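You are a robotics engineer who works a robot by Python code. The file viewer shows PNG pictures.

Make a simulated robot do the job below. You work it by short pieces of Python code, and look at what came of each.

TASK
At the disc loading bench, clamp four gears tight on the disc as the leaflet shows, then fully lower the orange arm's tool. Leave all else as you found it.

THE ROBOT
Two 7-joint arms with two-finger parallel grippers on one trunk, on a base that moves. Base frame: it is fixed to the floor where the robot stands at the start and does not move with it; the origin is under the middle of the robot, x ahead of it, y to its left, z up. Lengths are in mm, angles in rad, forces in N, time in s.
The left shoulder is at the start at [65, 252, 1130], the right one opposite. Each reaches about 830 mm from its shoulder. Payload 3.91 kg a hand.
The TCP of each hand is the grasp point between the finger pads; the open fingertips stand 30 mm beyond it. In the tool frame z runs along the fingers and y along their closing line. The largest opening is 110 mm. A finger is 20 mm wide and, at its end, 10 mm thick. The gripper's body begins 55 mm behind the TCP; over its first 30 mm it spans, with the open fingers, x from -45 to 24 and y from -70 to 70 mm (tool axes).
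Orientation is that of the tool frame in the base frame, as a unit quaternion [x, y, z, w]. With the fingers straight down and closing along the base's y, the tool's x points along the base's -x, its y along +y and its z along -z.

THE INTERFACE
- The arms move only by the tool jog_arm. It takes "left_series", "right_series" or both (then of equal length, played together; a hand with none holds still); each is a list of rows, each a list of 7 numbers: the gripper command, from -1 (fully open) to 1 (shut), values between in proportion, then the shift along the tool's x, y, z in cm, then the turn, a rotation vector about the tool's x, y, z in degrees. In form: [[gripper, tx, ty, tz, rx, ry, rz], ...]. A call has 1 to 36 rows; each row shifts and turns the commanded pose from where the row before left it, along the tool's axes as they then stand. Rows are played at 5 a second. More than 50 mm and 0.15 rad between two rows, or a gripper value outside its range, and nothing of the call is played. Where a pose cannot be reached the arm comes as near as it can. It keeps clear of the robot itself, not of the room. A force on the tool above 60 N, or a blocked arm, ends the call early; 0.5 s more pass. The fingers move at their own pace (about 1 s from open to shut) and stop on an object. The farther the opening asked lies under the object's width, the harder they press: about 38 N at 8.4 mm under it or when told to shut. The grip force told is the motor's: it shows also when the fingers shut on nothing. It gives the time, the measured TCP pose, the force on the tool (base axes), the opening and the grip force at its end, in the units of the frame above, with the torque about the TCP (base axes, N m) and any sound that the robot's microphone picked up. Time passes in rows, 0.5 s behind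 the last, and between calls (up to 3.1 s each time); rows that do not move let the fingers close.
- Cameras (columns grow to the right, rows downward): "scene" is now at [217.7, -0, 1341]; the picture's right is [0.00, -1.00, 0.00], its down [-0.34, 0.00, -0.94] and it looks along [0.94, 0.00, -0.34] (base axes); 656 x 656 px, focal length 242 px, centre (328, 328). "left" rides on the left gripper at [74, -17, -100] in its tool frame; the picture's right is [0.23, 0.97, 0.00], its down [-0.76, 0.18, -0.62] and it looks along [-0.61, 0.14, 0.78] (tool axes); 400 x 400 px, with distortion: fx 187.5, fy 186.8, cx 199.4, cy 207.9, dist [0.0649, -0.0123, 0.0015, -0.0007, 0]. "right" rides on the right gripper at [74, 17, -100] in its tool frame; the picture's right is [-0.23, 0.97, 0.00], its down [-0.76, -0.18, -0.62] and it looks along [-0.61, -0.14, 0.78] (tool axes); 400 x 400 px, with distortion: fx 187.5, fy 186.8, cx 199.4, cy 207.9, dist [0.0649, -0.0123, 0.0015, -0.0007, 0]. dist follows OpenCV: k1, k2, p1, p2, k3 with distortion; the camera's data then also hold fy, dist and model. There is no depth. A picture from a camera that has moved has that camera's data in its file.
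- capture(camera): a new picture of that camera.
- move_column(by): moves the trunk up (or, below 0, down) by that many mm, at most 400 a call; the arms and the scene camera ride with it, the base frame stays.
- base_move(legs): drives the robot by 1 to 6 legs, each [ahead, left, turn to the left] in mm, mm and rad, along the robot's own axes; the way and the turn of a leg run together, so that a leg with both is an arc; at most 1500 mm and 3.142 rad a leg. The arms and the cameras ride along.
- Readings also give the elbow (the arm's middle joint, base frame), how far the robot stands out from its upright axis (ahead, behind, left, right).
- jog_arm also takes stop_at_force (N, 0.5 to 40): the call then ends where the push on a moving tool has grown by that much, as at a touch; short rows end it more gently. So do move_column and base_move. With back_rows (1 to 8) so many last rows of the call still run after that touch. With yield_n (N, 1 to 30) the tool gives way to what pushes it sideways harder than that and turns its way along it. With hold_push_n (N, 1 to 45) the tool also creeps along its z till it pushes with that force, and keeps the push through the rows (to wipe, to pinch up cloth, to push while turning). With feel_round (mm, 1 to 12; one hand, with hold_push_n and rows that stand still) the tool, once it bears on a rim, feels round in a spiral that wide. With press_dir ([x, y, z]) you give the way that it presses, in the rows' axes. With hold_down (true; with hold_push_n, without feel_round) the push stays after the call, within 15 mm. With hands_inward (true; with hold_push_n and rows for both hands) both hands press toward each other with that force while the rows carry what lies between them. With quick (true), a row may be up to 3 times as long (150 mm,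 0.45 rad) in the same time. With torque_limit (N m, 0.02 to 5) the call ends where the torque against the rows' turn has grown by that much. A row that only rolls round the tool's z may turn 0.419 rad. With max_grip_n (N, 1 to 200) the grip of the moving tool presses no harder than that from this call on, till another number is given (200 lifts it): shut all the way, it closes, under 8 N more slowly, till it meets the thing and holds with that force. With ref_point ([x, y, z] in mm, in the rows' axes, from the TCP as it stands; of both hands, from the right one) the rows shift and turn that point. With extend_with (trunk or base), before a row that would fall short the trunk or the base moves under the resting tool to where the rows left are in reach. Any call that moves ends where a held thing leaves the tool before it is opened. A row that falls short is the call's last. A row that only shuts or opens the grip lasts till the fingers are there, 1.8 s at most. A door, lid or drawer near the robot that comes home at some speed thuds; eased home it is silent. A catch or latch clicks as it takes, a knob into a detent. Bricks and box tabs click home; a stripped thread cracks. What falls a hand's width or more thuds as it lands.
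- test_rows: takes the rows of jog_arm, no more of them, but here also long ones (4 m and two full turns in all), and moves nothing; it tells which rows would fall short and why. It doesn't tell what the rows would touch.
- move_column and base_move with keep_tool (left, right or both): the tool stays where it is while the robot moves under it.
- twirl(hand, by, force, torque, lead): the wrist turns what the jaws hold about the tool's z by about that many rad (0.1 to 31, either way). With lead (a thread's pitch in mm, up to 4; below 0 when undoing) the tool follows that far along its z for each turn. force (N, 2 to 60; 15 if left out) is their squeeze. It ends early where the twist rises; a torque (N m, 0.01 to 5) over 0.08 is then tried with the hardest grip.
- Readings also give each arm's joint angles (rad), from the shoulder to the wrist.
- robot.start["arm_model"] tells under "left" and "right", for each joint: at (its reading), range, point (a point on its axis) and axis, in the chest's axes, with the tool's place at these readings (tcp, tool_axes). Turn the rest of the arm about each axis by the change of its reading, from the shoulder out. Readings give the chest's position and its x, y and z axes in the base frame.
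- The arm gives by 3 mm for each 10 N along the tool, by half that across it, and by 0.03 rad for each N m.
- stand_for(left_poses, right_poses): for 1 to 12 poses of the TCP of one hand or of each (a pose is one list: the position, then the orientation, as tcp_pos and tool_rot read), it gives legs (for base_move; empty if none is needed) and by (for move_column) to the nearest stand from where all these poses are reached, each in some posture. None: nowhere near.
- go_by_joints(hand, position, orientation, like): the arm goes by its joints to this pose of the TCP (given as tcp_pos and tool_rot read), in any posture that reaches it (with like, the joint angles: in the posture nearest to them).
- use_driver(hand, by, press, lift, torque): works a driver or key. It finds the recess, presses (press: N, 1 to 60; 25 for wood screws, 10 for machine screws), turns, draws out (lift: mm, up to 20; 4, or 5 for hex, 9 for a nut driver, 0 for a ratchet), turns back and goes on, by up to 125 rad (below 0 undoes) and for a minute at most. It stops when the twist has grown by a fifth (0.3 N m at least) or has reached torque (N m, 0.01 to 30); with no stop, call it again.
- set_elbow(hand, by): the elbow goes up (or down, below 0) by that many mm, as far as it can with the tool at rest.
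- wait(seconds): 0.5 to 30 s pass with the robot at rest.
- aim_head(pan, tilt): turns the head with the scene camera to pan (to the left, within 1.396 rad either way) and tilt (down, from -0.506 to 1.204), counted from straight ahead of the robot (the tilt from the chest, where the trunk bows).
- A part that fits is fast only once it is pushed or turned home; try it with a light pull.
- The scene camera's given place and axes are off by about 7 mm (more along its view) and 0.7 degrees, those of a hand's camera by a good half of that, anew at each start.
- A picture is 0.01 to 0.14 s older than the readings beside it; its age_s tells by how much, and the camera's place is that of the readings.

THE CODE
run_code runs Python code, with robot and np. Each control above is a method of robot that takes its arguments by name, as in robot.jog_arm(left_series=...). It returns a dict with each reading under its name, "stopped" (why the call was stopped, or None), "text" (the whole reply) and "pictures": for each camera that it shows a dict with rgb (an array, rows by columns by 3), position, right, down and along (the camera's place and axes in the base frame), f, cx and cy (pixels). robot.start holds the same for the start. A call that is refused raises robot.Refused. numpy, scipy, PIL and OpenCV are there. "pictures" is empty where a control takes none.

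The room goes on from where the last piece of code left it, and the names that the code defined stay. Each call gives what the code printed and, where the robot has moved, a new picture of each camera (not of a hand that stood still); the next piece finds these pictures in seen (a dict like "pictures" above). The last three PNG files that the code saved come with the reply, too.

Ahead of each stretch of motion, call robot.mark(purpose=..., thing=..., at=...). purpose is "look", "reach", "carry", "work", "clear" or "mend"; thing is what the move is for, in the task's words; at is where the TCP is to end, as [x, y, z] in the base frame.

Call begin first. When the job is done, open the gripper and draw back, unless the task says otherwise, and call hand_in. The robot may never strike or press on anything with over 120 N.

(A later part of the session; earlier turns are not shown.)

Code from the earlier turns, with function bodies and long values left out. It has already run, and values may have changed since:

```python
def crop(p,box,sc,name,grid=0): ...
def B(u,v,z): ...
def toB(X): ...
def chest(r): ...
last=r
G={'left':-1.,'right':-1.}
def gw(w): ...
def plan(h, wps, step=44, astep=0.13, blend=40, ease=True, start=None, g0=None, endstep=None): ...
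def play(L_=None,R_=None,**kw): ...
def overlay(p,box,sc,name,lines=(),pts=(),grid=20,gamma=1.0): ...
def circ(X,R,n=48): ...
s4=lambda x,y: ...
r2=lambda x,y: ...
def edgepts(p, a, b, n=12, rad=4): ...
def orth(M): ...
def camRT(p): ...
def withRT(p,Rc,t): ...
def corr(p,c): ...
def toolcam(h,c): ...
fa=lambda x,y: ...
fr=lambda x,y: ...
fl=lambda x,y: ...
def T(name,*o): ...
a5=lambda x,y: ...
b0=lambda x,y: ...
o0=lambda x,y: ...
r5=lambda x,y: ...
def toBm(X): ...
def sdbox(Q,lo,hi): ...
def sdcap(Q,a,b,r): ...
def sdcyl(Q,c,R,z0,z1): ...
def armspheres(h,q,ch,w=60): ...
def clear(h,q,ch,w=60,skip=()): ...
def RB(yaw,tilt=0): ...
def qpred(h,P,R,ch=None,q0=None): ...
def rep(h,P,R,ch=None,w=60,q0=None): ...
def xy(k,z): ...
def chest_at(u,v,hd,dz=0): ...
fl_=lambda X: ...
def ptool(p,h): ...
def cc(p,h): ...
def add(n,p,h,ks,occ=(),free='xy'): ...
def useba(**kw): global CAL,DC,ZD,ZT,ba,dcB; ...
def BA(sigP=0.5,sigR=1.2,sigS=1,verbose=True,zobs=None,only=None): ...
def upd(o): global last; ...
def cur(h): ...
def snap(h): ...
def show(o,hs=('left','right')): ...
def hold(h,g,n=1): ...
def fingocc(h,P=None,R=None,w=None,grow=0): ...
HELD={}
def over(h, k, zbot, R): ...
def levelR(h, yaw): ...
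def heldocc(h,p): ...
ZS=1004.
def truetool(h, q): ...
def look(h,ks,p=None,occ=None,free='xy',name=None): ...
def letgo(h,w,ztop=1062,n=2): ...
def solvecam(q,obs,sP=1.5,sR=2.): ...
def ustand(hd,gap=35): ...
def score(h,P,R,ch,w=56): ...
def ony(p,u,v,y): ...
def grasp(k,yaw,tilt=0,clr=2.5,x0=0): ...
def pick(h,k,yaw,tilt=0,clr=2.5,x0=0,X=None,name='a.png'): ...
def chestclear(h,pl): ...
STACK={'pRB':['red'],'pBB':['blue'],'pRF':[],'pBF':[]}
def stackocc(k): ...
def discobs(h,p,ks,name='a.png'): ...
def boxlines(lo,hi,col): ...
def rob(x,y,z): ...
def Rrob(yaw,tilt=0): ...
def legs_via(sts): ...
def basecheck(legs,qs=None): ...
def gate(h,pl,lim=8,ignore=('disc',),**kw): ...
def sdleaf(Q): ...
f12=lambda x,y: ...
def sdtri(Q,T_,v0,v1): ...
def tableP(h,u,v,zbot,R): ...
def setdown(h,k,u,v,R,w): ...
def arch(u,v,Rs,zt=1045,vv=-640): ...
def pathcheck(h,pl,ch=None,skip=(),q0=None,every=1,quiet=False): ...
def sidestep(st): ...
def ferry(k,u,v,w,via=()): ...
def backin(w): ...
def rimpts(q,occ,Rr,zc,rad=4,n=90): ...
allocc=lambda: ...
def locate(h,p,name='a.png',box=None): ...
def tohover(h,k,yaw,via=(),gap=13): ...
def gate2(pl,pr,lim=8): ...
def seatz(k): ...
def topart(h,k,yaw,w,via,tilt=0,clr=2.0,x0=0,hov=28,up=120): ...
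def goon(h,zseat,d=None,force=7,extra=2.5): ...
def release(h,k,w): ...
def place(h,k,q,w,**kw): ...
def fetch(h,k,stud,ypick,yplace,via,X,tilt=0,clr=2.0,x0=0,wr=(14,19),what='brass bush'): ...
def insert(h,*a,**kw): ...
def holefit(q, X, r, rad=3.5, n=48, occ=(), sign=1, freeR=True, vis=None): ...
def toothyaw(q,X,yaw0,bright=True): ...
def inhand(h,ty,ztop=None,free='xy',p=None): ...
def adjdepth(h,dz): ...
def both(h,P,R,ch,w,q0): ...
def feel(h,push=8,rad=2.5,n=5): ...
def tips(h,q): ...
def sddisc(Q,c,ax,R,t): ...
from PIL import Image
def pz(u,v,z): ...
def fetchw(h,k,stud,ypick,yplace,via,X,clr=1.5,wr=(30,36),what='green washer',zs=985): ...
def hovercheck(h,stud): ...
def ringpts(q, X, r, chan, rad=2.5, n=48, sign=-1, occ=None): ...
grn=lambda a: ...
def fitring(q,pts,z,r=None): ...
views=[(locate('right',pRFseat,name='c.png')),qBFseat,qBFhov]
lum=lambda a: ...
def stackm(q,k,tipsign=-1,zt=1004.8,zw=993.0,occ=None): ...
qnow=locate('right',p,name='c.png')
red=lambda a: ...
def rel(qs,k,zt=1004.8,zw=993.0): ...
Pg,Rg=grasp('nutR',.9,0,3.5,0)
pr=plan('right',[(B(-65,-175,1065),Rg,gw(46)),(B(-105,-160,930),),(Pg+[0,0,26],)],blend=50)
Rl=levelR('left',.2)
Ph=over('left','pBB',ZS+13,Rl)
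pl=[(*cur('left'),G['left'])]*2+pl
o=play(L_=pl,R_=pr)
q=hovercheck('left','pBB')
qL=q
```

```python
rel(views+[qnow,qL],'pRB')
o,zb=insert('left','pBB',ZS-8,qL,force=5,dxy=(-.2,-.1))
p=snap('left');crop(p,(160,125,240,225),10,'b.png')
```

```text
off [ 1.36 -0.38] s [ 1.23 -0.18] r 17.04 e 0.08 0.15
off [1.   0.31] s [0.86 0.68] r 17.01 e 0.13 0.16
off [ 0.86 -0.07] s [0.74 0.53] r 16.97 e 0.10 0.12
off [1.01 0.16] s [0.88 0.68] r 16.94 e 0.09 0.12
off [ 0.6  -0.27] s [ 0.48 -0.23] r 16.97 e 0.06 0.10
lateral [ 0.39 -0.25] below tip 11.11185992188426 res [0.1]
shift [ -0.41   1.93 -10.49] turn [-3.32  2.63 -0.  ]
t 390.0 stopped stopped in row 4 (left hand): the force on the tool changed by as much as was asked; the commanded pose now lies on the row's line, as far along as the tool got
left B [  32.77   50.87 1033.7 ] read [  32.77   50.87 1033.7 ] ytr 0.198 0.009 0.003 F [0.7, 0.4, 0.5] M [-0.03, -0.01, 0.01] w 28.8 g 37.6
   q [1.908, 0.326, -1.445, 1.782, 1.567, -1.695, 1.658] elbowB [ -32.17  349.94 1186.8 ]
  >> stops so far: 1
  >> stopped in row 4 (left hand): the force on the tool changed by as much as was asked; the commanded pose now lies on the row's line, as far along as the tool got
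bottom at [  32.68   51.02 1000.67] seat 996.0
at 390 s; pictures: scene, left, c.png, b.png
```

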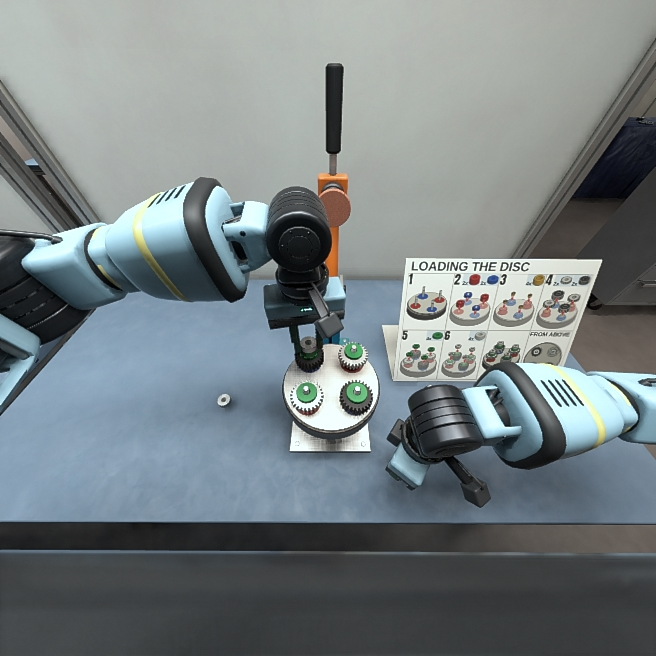

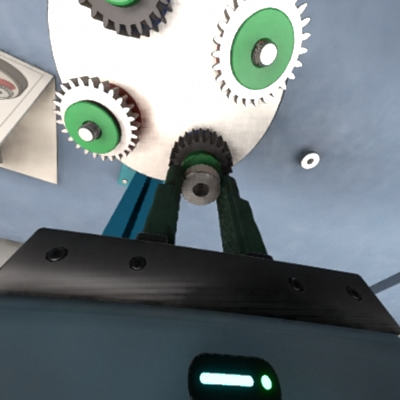

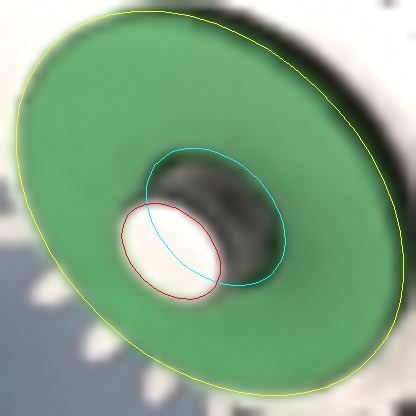

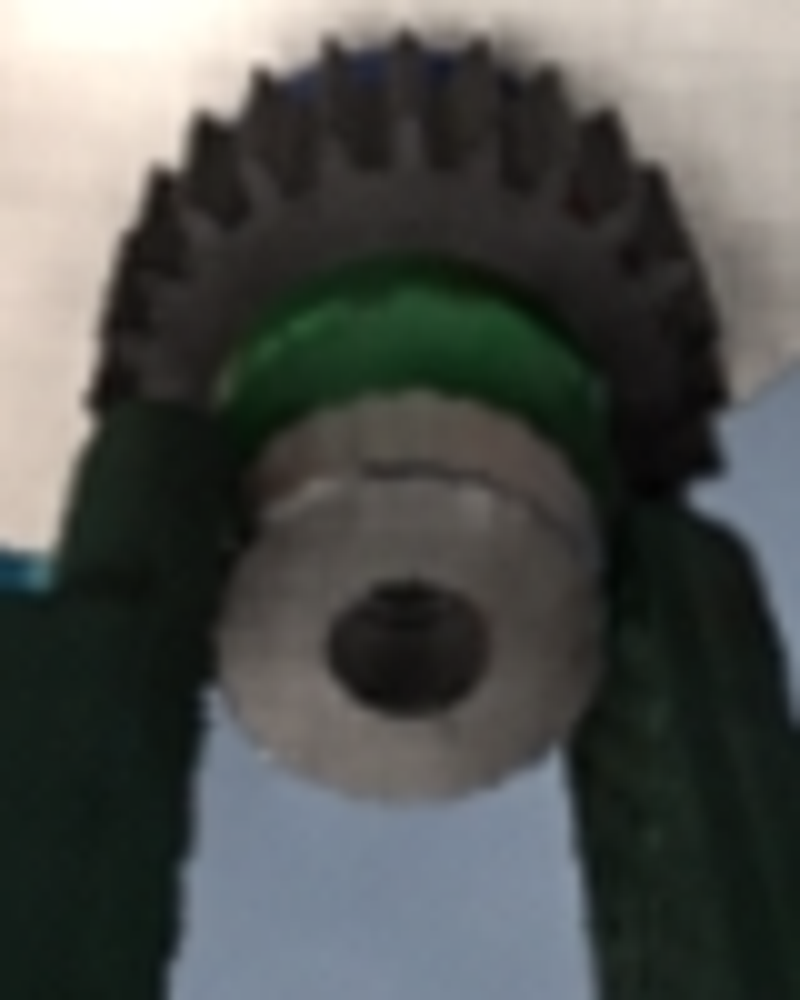

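```python
def rollcheck(h,dz=-8):
    q=np.array(last[h+'_joint angles']);ch=chest(last);ch=(ch[0]+[0,0,dz],ch[1]);w={}
    for a in np.linspace(-3,3,31):
        q[6]=a
        for k,v in clear(h,q,ch,38).items():
            if k not in w or v[0]<w[k][0]: w[k]=(v[0],v[1],round(a,1))
    print('roll',w)
rollcheck('left');rollcheck('left',0)
print([l for l in last['text'].split('\n') if 'allow' in l])
robot.mark(purpose='work',thing='screw the knurled nut down',at=fl_(cur('left')[0]-[0,0,7]))
rows=[[1,0,0,0,0,0,0]]*2+[[1,0,0,0,0,0,a] for a in [8,14,20,20,20,20,20,20,20,14,8]]
o=upd(robot.jog_arm(left_series=rows,hold_push_n=5,torque_limit=.5));show(o,['left'])
p=snap('left');crop(p,(160,125,240,225),10,'b.png')
```

```text
roll {'column': (29, 'hand', np.float64(2.4)), 'orange': (22, 'hand', np.float64(-2.2)), 'disc': (-10, 'fing', np.float64(-3.0))}
roll {'column': (35, 'hand', np.float64(0.2)), 'orange': (15, 'hand', np.float64(-2.2)), 'disc': (-2, 'fing', np.float64(-3.0))}
[]
t 393.2 stopped None
left B [  31.87   50.91 1034.2 ] read [  31.87   50.91 1034.2 ] ytr -3.015 -0.002 0.002 F [0.5, 0.2, 2.6] M [-0.01, 0.02, 0.03] w 28.8 g 37.6
   q [1.862, 0.325, -1.396, 1.785, 1.538, -1.731, -1.555] elbowB [ -31.92  349.59 1172.9 ]
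  >> stops so far: 1
at 393 s; pictures: scene, left, b.png
```

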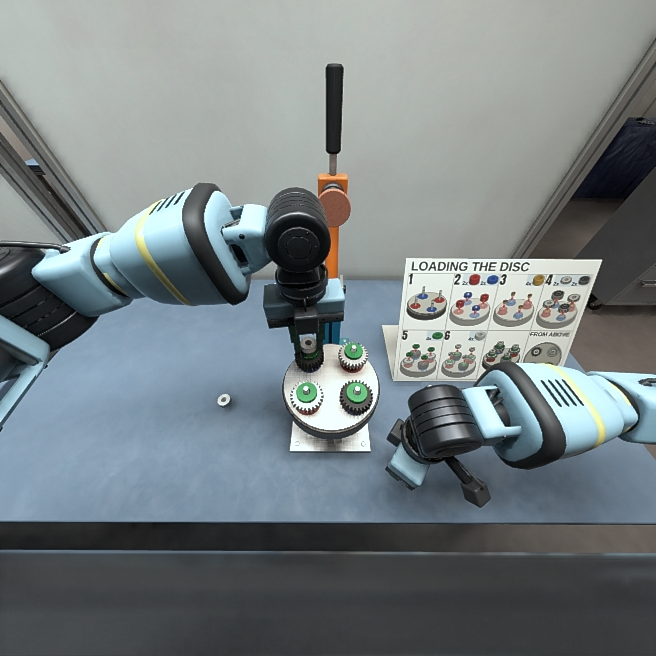

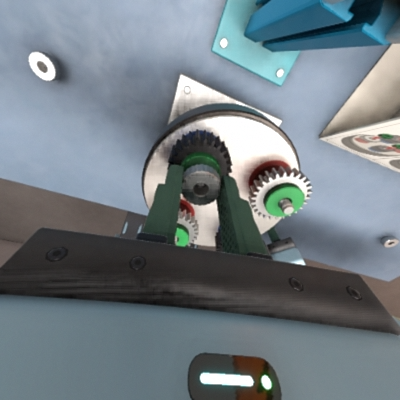

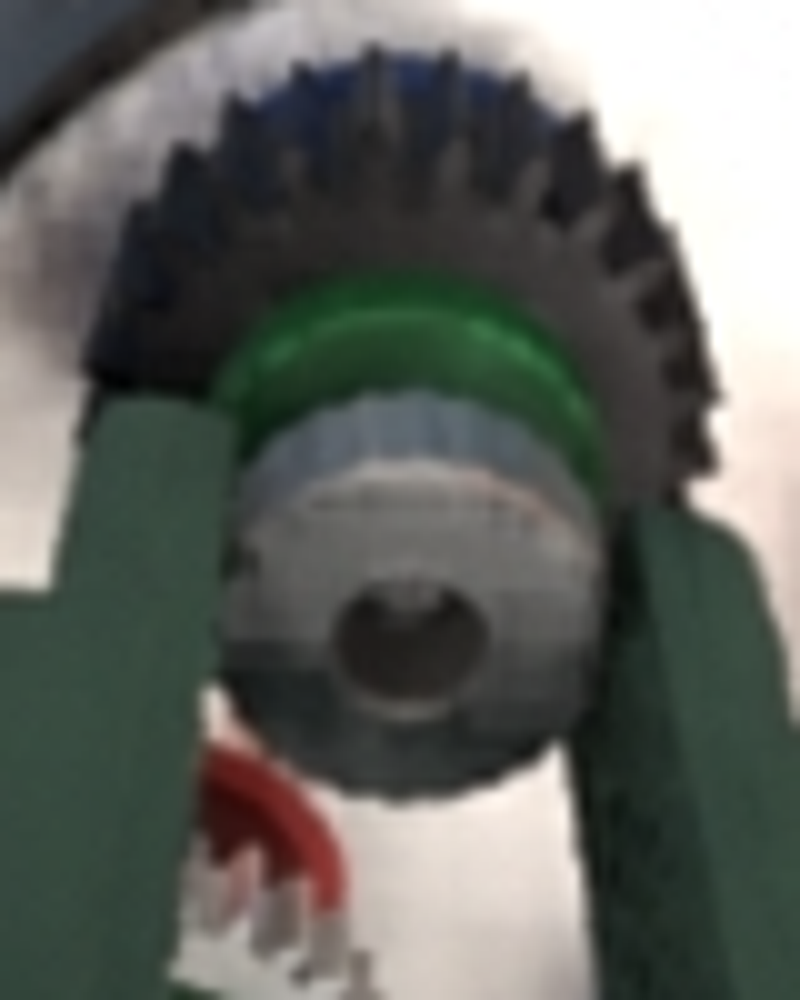

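```python
qopp=locate('left',p,name='c.png');rel(views+[qnow,qL,qopp],'pRB')
o=upd(robot.twirl(hand='left',by=12.5,force=15,lead=1.5));G['left']=gw(last['left_width']);show(o,['left'])
p=snap('left');crop(p,(160,125,240,225),10,'b.png')
```

```text
rim 32 corr [ 0.35  0.42  2.89  0.01 -0.64 -0.51] med res 0.18 world [-1.86 -1.1  -2.  ]
off [ 1.36 -0.38] s [ 1.23 -0.18] r 17.04 e 0.08 0.15
off [1.   0.31] s [0.86 0.68] r 17.01 e 0.13 0.16
off [ 0.86 -0.07] s [0.74 0.53] r 16.97 e 0.10 0.12
off [1.01 0.16] s [0.88 0.68] r 16.94 e 0.09 0.12
off [ 0.6  -0.27] s [ 0.48 -0.23] r 16.97 e 0.06 0.10
off [ 0.38 -0.68] s [-0.38 -0.86] r 16.92 e 0.09 0.18
lateral [ 0.51 -0.21] below tip 11.22804363612476 res [0.12]
t 439.0 stopped None
left B [  31.46   51.58 1031.2 ] read [  31.46   51.58 1031.2 ] ytr -2.952 -0.013 -0.004 F [-0.3, 0.9, -0.4] M [0.0, -0.03, -0.01] w 45.2 g 0.1
   q [1.696, 0.279, -1.208, 1.791, 1.391, -1.908, -1.508] elbowB [ -37.11  337.33 1126.9 ]
  >> stops so far: 1
  >> fingers rolled: 12.497
  >> strokes: 5
at 439 s; pictures: scene, left, c.png, b.png
```

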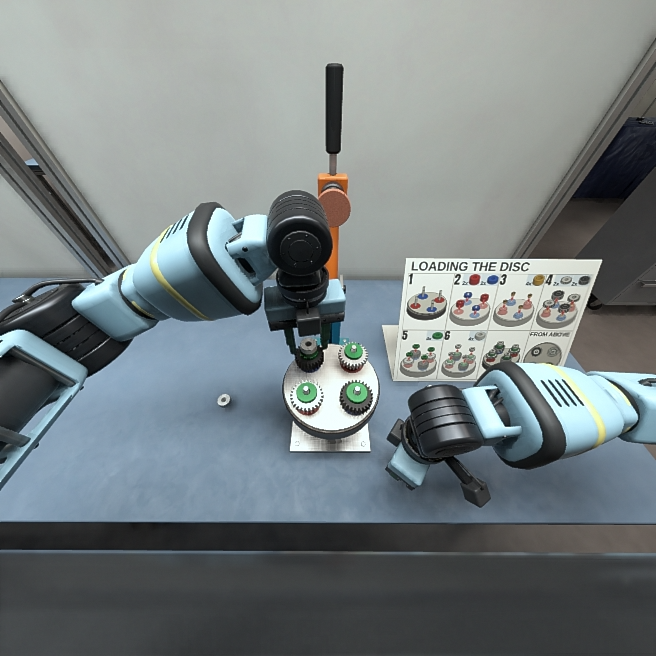

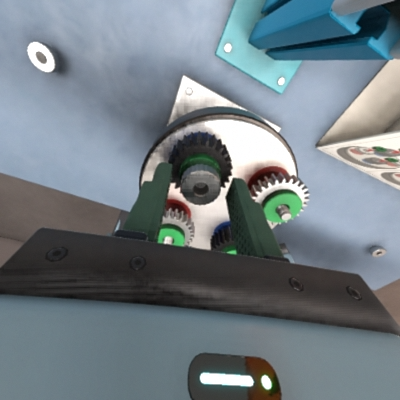

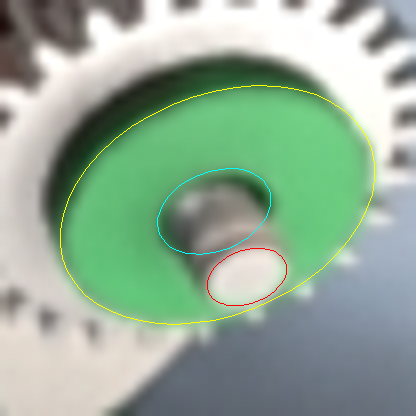

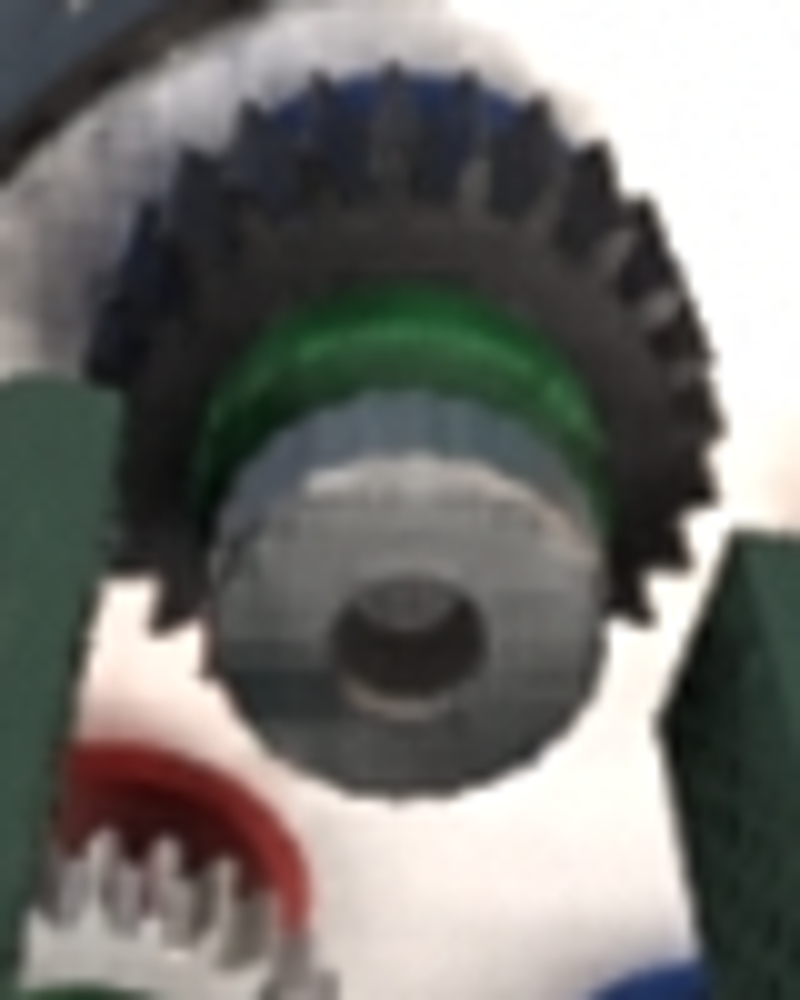

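```python
rollcheck('left',0)
o=upd(robot.twirl(hand='left',by=31,force=15,lead=1.5,torque=.7));G['left']=gw(last['left_width']);show(o,['left'])
p=snap('left');crop(p,(160,125,240,225),10,'b.png')
```

```text
roll {'column': (34, 'hand', np.float64(0.2)), 'orange': (18, 'hand', np.float64(-2.2)), 'disc': (-5, 'fing', np.float64(-3.0))}
t 492.9 stopped it turns too hard, or the strokes slip, at about 0.47 N m
left B [  31.99   51.09 1029.1 ] read [  31.99   51.09 1029.1 ] ytr 2.556 -0.012 -0.001 F [-0.7, 0.2, 0.3] M [0.01, 0.01, 0.01] w 45.2 g 0.0
   q [1.709, 0.293, -1.23, 1.794, 1.405, -1.874, -2.283] elbowB [ -35.96  339.59 1130.7 ]
  >> stops so far: 1
  >> fingers rolled: 9.774
  >> strokes: 6
  >> stopped: it turns too hard, or the strokes slip, at about 0.47 N m
at 493 s; pictures: scene, left, b.png
```

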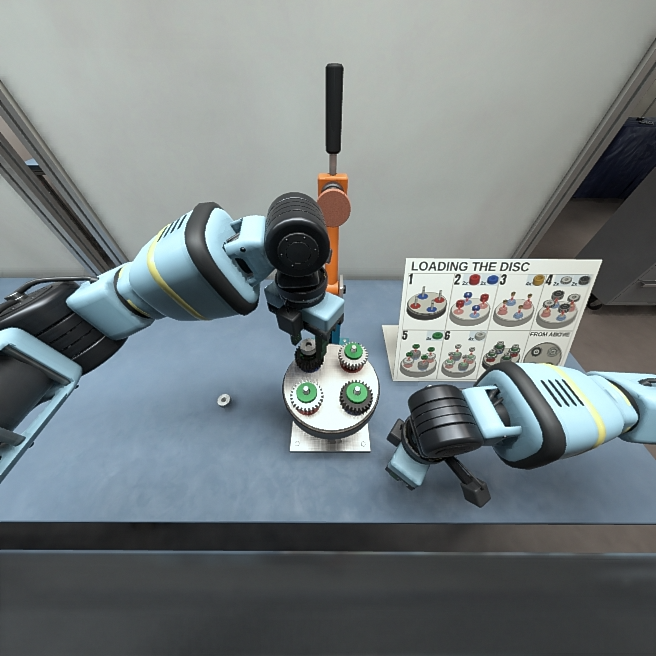

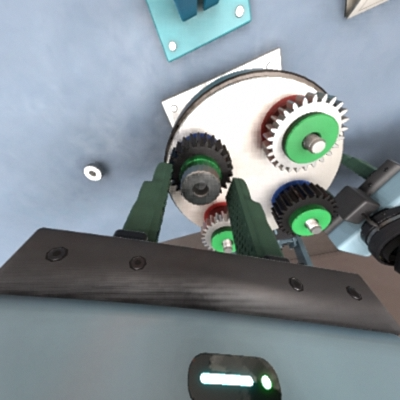

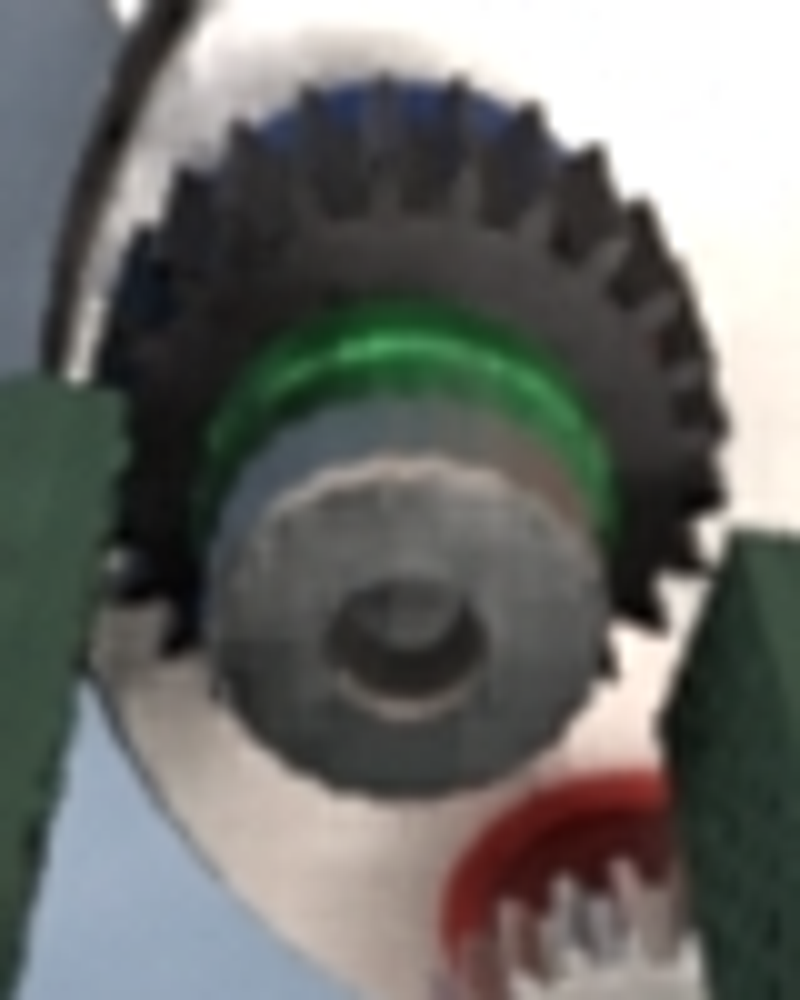

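```python
pN1=p;q=locate('left',p,name='c.png');qN1=q
tips('left',q)
rel(views+[qnow,qL,qopp,q],'pRB')
k='pBB'
ls=[(circ(xy(k,993.6),16.95),'yellow'),(circ(xy(k,987),16.95),'yellow'),(circ(xy(k,1008.1),14.4),'cyan'),(circ(xy(k,1008.1),5.75),'cyan'),(circ(xy(k,1004.8),4.1),'lime'),(circ(xy(k,993.6),14.4),'red')]
overlay(q,(160,125,240,215),12,'b.png',ls,grid=0,gamma=.7);print(toB(truetool('left',q)[0]))
ims=[snap('scene') for i in range(3)];rgb=np.mean([i['rgb'].astype(float) for i in ims],0).astype(np.uint8);crop(rgb,(285,325,375,385),14,'a.png')
```

```text
rim 34 corr [ 1.6   2.09  0.95 -0.29 -1.   -0.77] med res 0.15 world [-2.65 -0.72  0.55]
circle [  30.7   -31.98 1004.  ] r 4.02 n 32 med 0.05
   tip pRB off [-0.97 -0.69  0.  ]
circle [ -52.16  -31.54 1004.  ] r 3.91 n 32 med 0.07
   tip pBF off [-2.23 -0.78  0.  ]
off [ 1.36 -0.38] s [ 1.23 -0.18] r 17.04 e 0.08 0.15
off [1.   0.31] s [0.86 0.68] r 17.01 e 0.13 0.16
off [ 0.86 -0.07] s [0.74 0.53] r 16.97 e 0.10 0.12
off [1.01 0.16] s [0.88 0.68] r 16.94 e 0.09 0.12
off [ 0.6  -0.27] s [ 0.48 -0.23] r 16.97 e 0.06 0.10
off [ 0.38 -0.68] s [-0.38 -0.86] r 16.92 e 0.09 0.18
off [ 0.47 -0.43] s [-0.44 -0.5 ] r 17.01 e 0.04 0.10
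lateral [ 0.56 -0.2 ] below tip 11.278079515372225 res [0.16]
[  31.18   50.59 1030.18]
at 493 s; pictures: c.png, b.png, a.png
```

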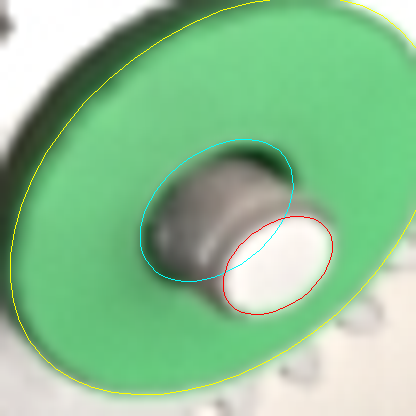

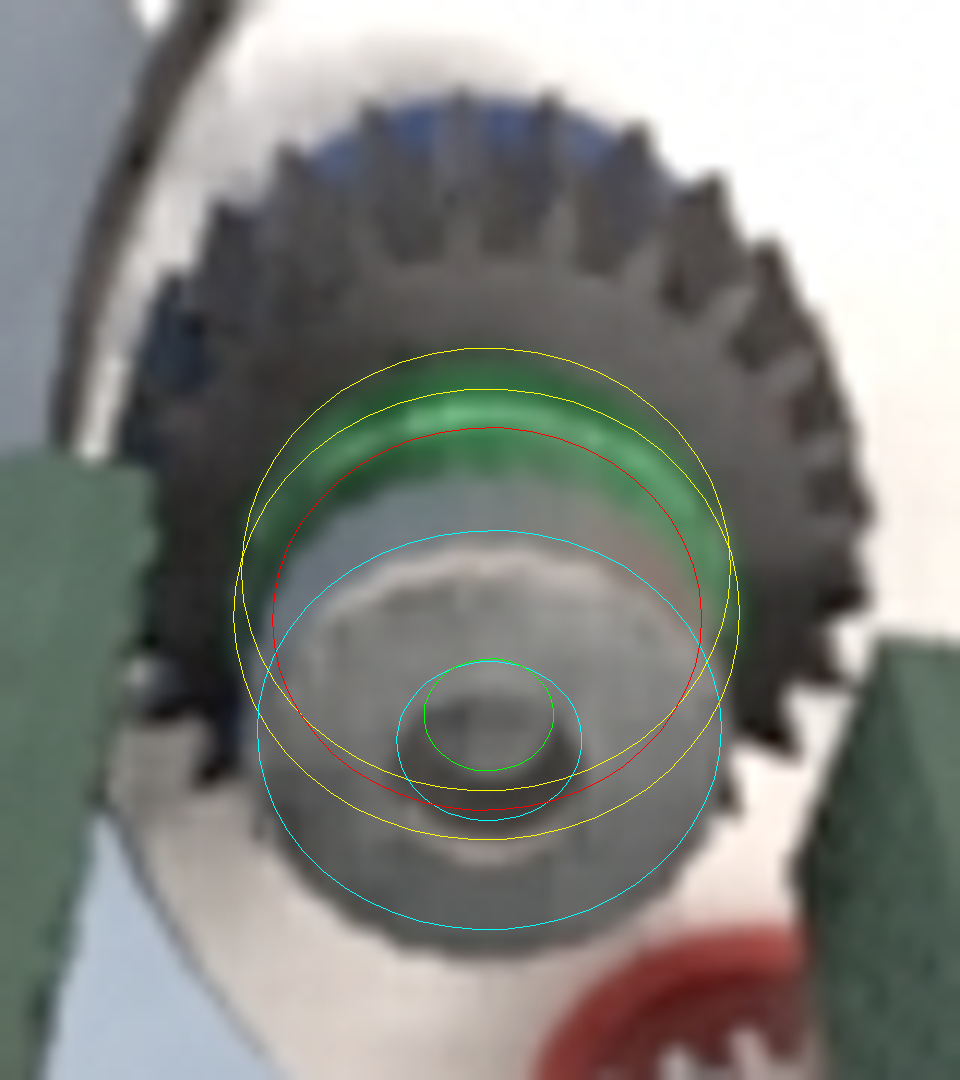

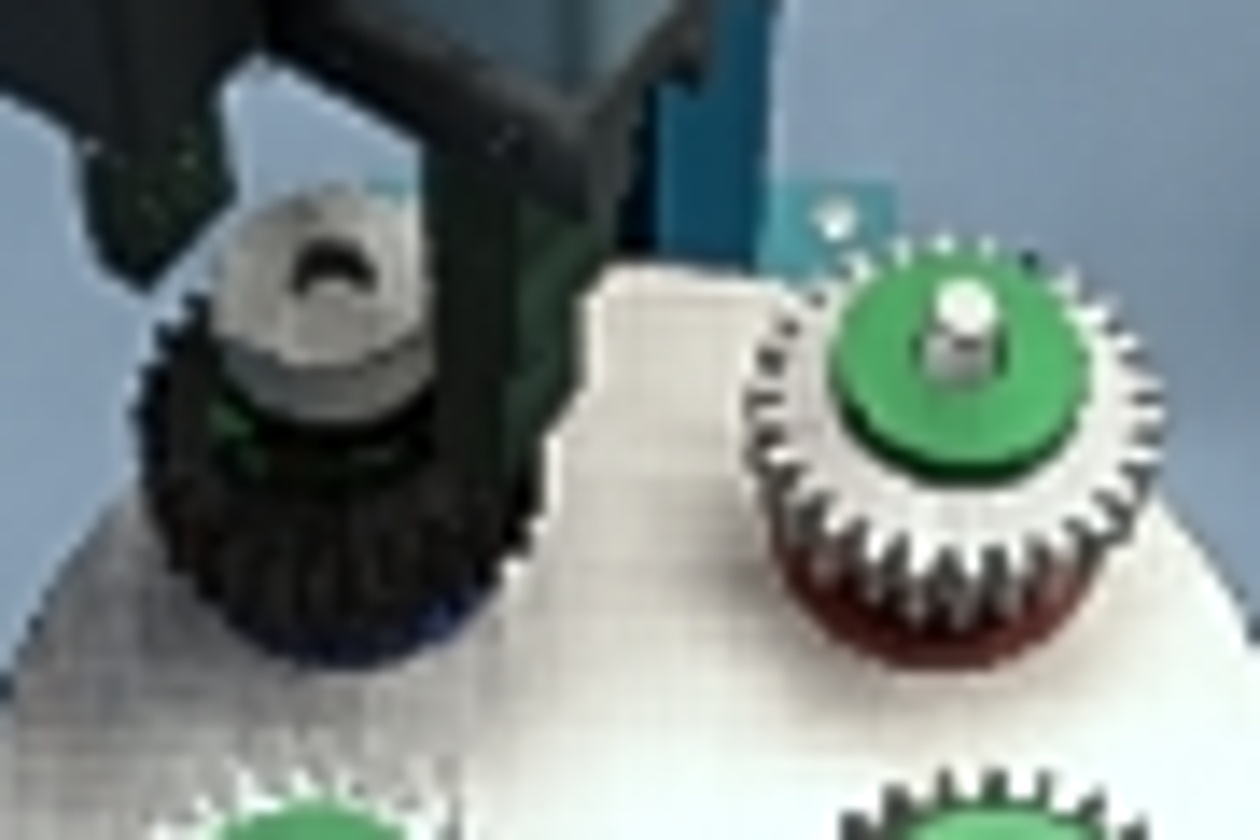

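```python
pR=snap('right')
try: rel([qL,qN1],'pRF')
except Exception as e: print(e)
Image.open('a.png').save('b.png')
try: rel([qN1,qN1],'pBF')
except Exception as e: print(e)
STACK['pBB'].append(HELD.pop('left')['ty'])
```

```text
off [-0.11 -0.42] s [-0.13  0.21] r 17.06 e 0.05 0.06
off [-0.54 -0.52] s [-1.14  0.01] r 17.11 e 0.27 0.20
lateral [-0.06 -0.52] below tip 11.377514777157389 res [0.]
off [-1.29 -0.61] s [-1.06 -0.59] r 17.32 e 0.06 0.14
off [-1.29 -0.61] s [-1.06 -0.59] r 17.32 e 0.06 0.14
lateral [-0.55 -0.2 ] below tip 11.09858257488622 res []
at 493 s; pictures: b.png, c.png, a.png
```

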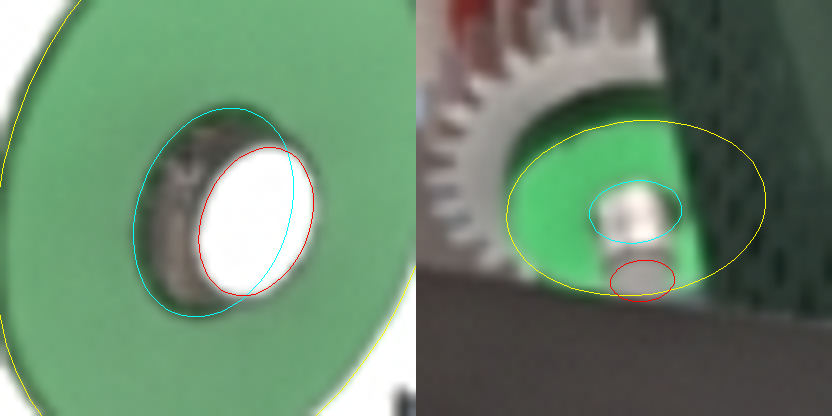

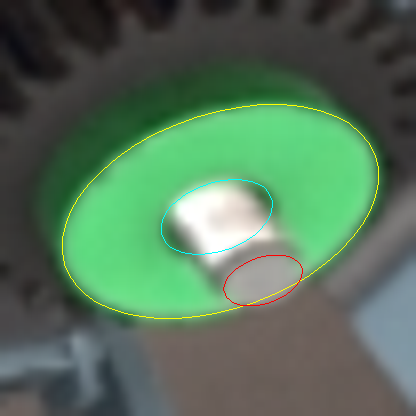

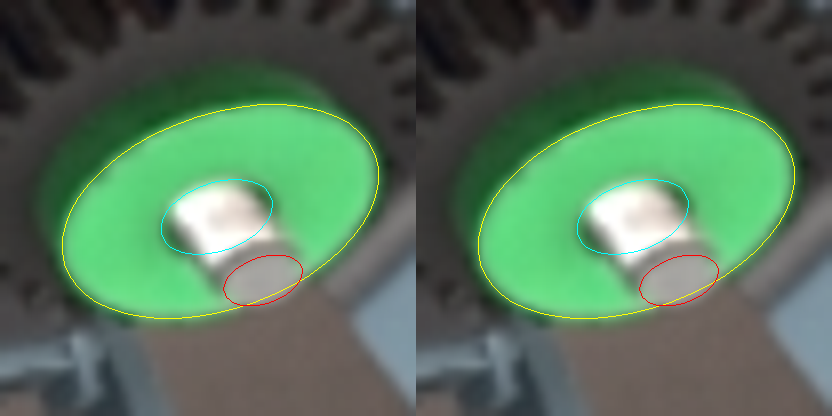

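```python
robot.mark(purpose='reach',thing='knurled nut',at=fl_(grasp('nutR',.9,0,4.5,0)[0]))
m=look('right',['nutR'],p=pR)
o=pick('right','nutR',.9,0,4.5,0,m['nutR'],name='c.png');print(HELD)
P,R=cur('left');Pg,Rg=grasp('nutL',-1.3,0,4.5,0)
pl=plan('left',[(np.r_[P[:2],1072],),(B(15,190,1060),RB(-2.7,0),gw(46)),(Pg+[0,0,110],RB(-1.6,0)),(Pg+[0,0,26],Rg)],blend=40,astep=.14)
gate('left',pl);chestclear('left',pl)
P,R=cur('right');Rl=levelR('right',2.3);Ph=over('right','pRB',ZS+13,Rl)
pr=plan('right',[(P+[0,0,50],),(B(-90,-185,1010),RB(1.3,0)),(B(-40,-130,1085),RB(1.9,0)),(Ph+[0,0,22],Rl),(Ph,)],blend=45,astep=.14)
gate('right',pr);chestclear('right',pr)
gate2(pl,pr)
```

```text
right nutR B [-119.86 -125.31  816.71] moved [-1.46  0.82  0.  ] [14.4   5.75 14.5  10.11]
t 495.1 stopped None
right B [-118.86 -125.95  835.3 ] read [-117.25 -125.39  834.1 ] ytr 0.900 -0.002 -0.003 F [-0.8, 0.4, 0.4] M [-0.01, 0.03, 0.01] w 28.9 g 37.7
   q [1.466, 0.728, -1.717, 2.318, 1.002, -1.489, 0.733] elbowB [-124.11 -432.41 1068.1 ]
  >> stops so far: 1
right nut top in tool [-0.5  -0.37 18.93] [14.4   5.75 14.5  19.4 ]
tcp [-118.92 -125.88  835.64] aim [-119.86 -125.31  836.25]
{'right': {'ty': 'nut', 'top': array([-0.5 , -0.37, 18.93]), 'axis': array([-0.,  0.,  1.]), 'h': 14.5}}
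left rows 21 ikerr 0.0 marg 0.07 {'orange': (-2, 'hand', (33, 56, 1070)), 'disc': (13, 'fing', (33, 51, 1049))}
Traceback (most recent call last):
  File "code152", line 7, in <module>
    gate('left',pl);chestclear('left',pl)
    ~~~~^^^^^^^^^^^
  File "code52", line 5, in gate
    if bad or 'every row' not in t: raise RuntimeError(str(bad)+t)
                                    ^^^^^^^^^^^^^^^^^^^^^^^^^^^^^^
RuntimeError: {'orange': (-2, 'hand', (33, 56, 1070))}every row is in reach
at 495 s; pictures: scene, right, c.png
```

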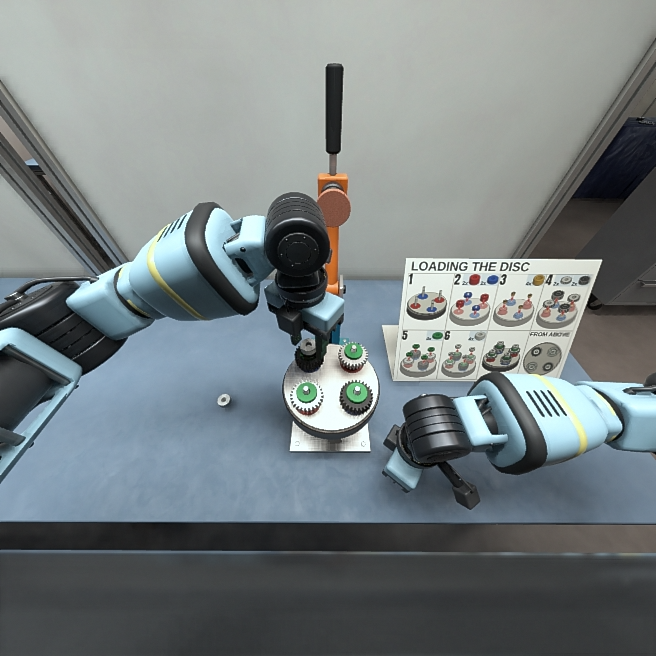

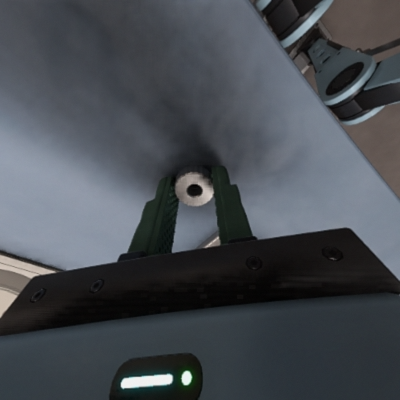

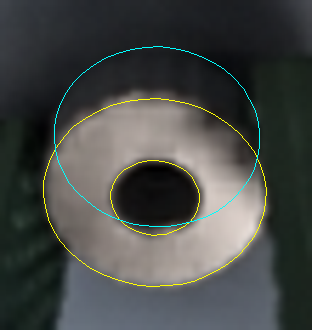

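```python
P,R=cur('left');Pg,Rg=grasp('nutL',-1.3,0,4.5,0);ax=-R.apply([1,0,0]);ax[2]=0
pl=plan('left',[(P+ax*22+[0,0,24],),(B(-5,130,1065),RB(-3.1,0),gw(46)),(B(12,235,1030),RB(-2.3,0)),(Pg+[0,0,90],RB(-1.6,0)),(Pg+[0,0,26],Rg)],blend=30,astep=.14)
gate('left',pl);chestclear('left',pl)
P,R=cur('right');Rl=levelR('right',1.9);Ph=over('right','pRB',ZS+13,Rl)
pr=plan('right',[(P+[0,0,50],),(B(-90,-185,1010),RB(1.2,0)),(B(-40,-130,1085),RB(1.6,0)),(Ph+[0,0,18],Rl),(Ph,)],blend=45,astep=.14,step=36)
gate('right',pr);chestclear('right',pr)
gate2(pl,pr)
for yaw in(1.9,1.2,.5,-.2,-.9,-1.4): rep('right',xy('pRB',1034),RB(yaw,0),w=38)
```

```text
left rows 21 ikerr 0.0 marg 0.06 {'orange': (16, 'hand', (23, 58, 1043)), 'disc': (8, 'fing', (23, 58, 1043))}
chest clearance 120
right rows 15 ikerr 0.0 marg 0.05 {'disc': (14, 'fing', (31, -31, 1050)), 'orange': (33, 'hand', (28, -35, 1068)), 'column': (53, 'hand', (31, -31, 1050))}
chest clearance 46
left rows 21 ikerr 0.0 marg 0.06 {'orange': (16, 'hand', (23, 58, 1043)), 'disc': (8, 'fing', (23, 58, 1043))}
right rows 15 ikerr 0.0 marg 0.05 {'disc': (14, 'fing', (31, -31, 1050)), 'orange': (33, 'hand', (28, -35, 1068)), 'column': (53, 'hand', (31, -31, 1050))}
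min hand distance 282 every row is in reach
right [  31.67  -31.29 1034.  ] err 0.0 [ 2.11  0.38 -1.68  1.82  1.72 -1.49 -0.49] marg 0.52 elbow [ -45.7  -329.42 1245.28] {'column': (40, 'hand'), 'orange': (46, 'hand'), 'disc': (-2, 'fing')}
right [  31.67  -31.29 1034.  ] err 0.0 [ 2.11  0.38 -1.68  1.82  1.72 -1.49  0.21] marg 0.52 elbow [ -45.7  -329.41 1245.29] {'column': (35, 'hand'), 'orange': (41, 'hand'), 'disc': (-2, 'fing')}
right [  31.67  -31.29 1034.  ] err 0.0 [ 2.11  0.38 -1.68  1.82  1.72 -1.49  0.91] marg 0.52 elbow [ -45.71 -329.39 1245.34] {'column': (57, 'hand'), 'orange': (55, 'hand'), 'disc': (-2, 'fing')}
right [  31.67  -31.29 1034.  ] err 0.0 [ 2.11  0.38 -1.69  1.82  1.72 -1.48  1.61] marg 0.52 elbow [ -45.81 -329.28 1246.14] {'column': (53, 'hand'), 'orange': (53, 'hand'), 'disc': (-2, 'fing')}
right [  31.67  -31.29 1034.  ] err 0.0 [ 2.13  0.38 -1.71  1.82  1.74 -1.47  2.31] marg 0.54 elbow [ -46.48 -328.7  1250.83] {'column': (35, 'hand'), 'orange': (41, 'hand'), 'disc': (-2, 'fing')}
right [  31.67  -31.29 1034.  ] err 0.0 [ 2.17  0.37 -1.75  1.82  1.77 -1.43  2.8 ] marg 0.20 elbow [ -48.36 -326.91 1262.5 ] {'column': (43, 'hand'), 'orange': (45, 'hand'), 'disc': (-2, 'fing')}
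at 495 s; pictures: scene
```

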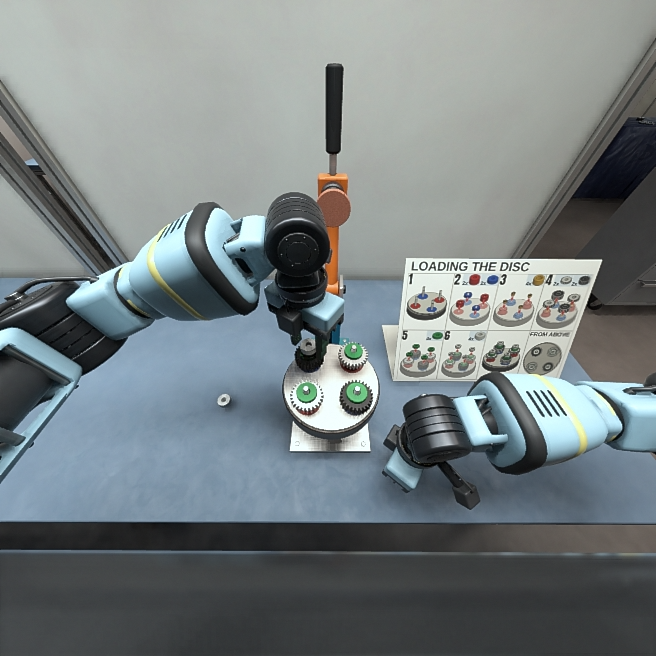

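```python
HELD['right']['top'][:2]=[0,-.1]
robot.mark(purpose='carry',thing='knurled nut to its stud (the left hand reaches for the next nut)',at=fl_(over('right','pRB',ZS-4,Rl)))
o=play(L_=pl,R_=pr);show(o)
m=look('left',['nutL'],name='c.png')
q=hovercheck('right','pRB');qR=q
```

```text
t 499.8 stopped None
left B [ 15.71 259.16 862.9 ] read [ 15.71 259.16 862.9 ] ytr -1.305 -0.001 -0.003 F [0.5, -0.1, -0.7] M [-0.01, -0.01, 0.03] w 45.2 g 0.1
   q [1.534, 0.913, -1.527, 1.991, 1.241, -1.426, -0.199] elbowB [-146.53  516.7  1109.9 ]
right B [  32.77  -32.77 1050.5 ] read [  32.77  -32.77 1050.5 ] ytr 1.893 -0.000 -0.007 F [-0.6, -1.0, -0.2] M [-0.01, -0.01, 0.02] w 28.9 g 38.2
   q [1.92, 0.382, -1.412, 1.815, 1.593, -1.721, -0.464] elbowB [ -44.91 -331.31 1196.9 ]
  >> stops so far: 1
left nutL B [ 17.23 258.43 816.71] moved [ 0.33 -0.94  0.  ] [14.4   5.75 14.5  11.64]
rim 32 corr [ 0.31 -1.09  0.18  0.52 -0.35 -0.36] med res 0.10 world [-0.24 -0.77 -0.82]
circle [  32.14   49.   1004.  ] r 6.39 n 28 med 0.42
   tip pBB off [ 0.09 -1.35  0.  ]
circle [ -50.95  -30.08 1004.  ] r 3.96 n 32 med 0.05
   tip pBF off [-1.02  0.68  0.  ]
at 500 s; pictures: scene, right, left, c.png, a.png, b.png
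```

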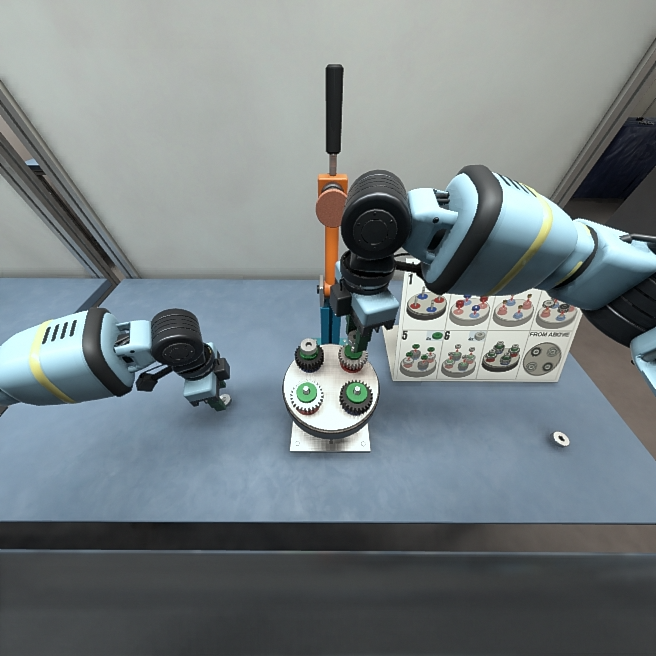

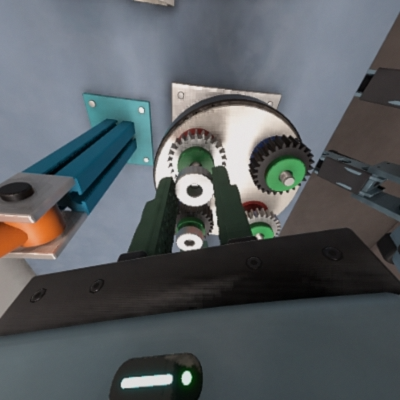

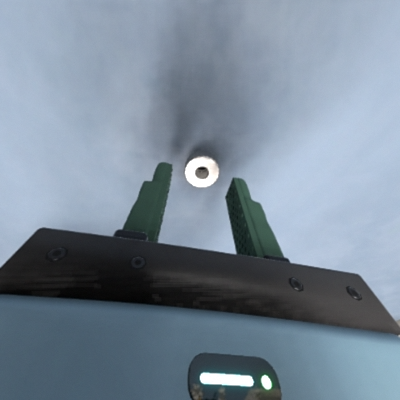

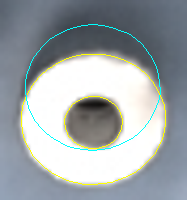

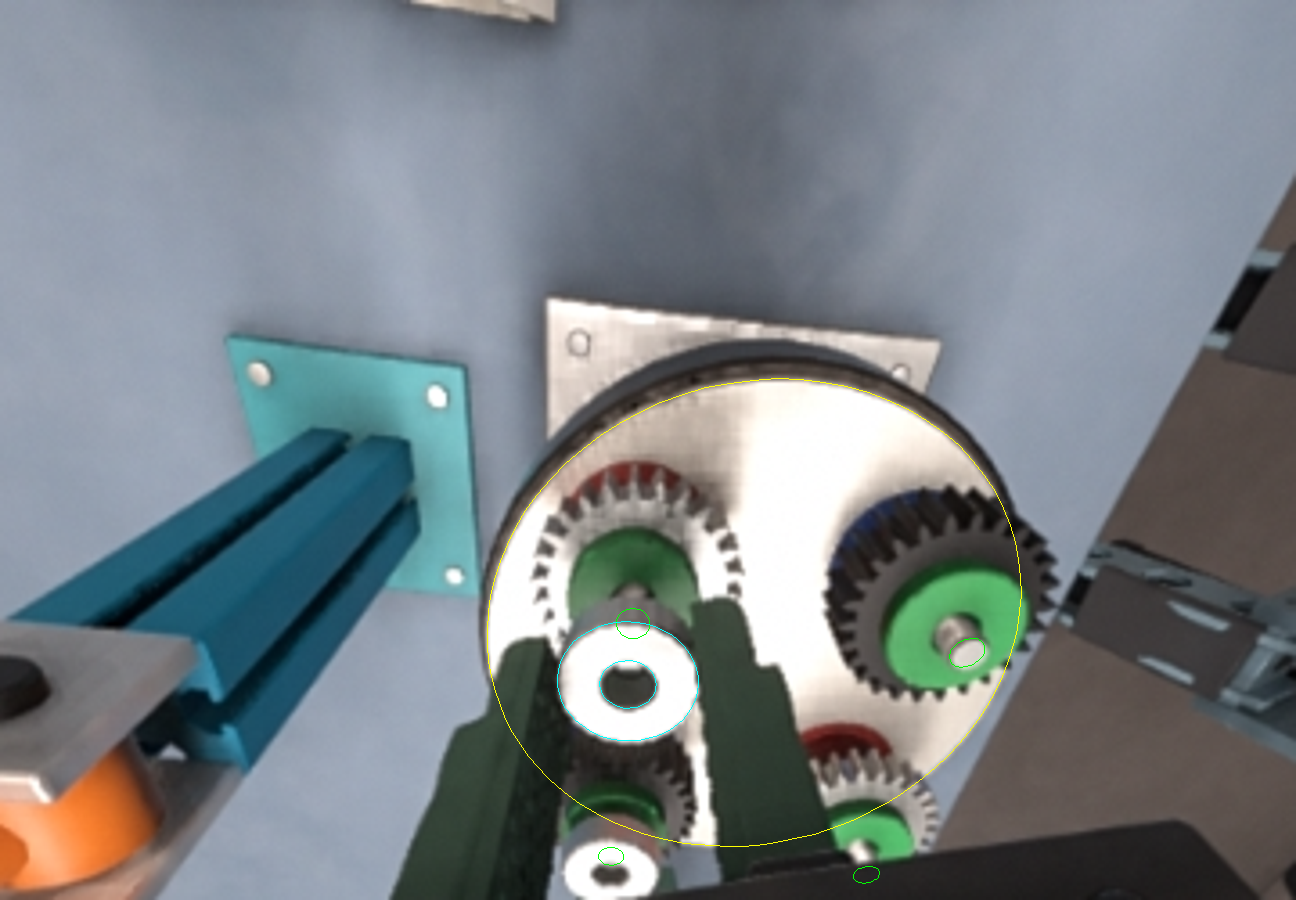

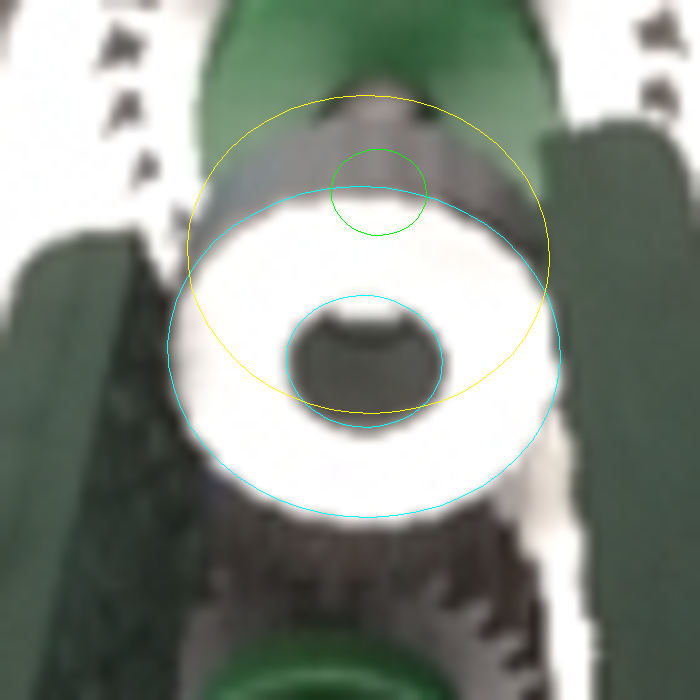

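```python
HELD['right']['top'][0]=-.5
o,zb=insert('right','pRB',ZS-8,qR,force=5,dxy=(-.2,.1))
assert 998<zb<1002.5 and np.linalg.norm(last['right_wrist_force'][:2])<4
robot.mark(purpose='work',thing='screw the knurled nut down',at=fl_(cur('right')[0]-[0,0,6]))
rows=[[1,0,0,0,0,0,0]]*2+[[1,0,0,0,0,0,a] for a in [8,14,20,20,20,20,14,8]]
o=upd(robot.jog_arm(right_series=rows,hold_push_n=5,torque_limit=.5));show(o,['right'])
p=snap('right');crop(p,(160,125,240,225),10,'b.png');rollcheck('right',0)
```

```text
shift [ -0.58   0.93 -10.44] turn [-1.35  3.06 -0.  ]
t 501.3 stopped stopped in row 4 (right hand): the force on the tool changed by as much as was asked; the commanded pose now lies on the row's line, as far along as the tool got
right B [  31.5   -30.45 1034.3 ] read [  31.5   -30.45 1034.3 ] ytr 1.893 0.000 -0.004 F [0.6, 1.2, -0.8] M [0.03, -0.01, 0.03] w 28.9 g 38.6
   q [1.892, 0.382, -1.428, 1.822, 1.562, -1.702, -0.461] elbowB [ -40.96 -329.88 1183.1 ]
  >> stops so far: 1
  >> stopped in row 4 (right hand): the force on the tool changed by as much as was asked; the commanded pose now lies on the row's line, as far along as the tool got
bottom at [  31.53  -29.88 1000.87] seat 996.0
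t 503.8 stopped None
right B [  31.84  -32.22 1034.7 ] read [  31.84  -32.22 1034.7 ] ytr -0.262 0.002 0.002 F [0.8, 2.7, 5.0] M [-0.01, -0.03, 0.02] w 28.9 g 38.2
   q [1.84, 0.372, -1.368, 1.819, 1.527, -1.756, 1.689] elbowB [ -42.82 -328.79 1170.2 ]
  >> stops so far: 1
roll {'column': (35, 'hand', np.float64(2.4)), 'orange': (15, 'hand', np.float64(-2.2)), 'disc': (-2, 'fing', np.float64(-3.0))}
at 504 s; pictures: scene, right, b.png
```

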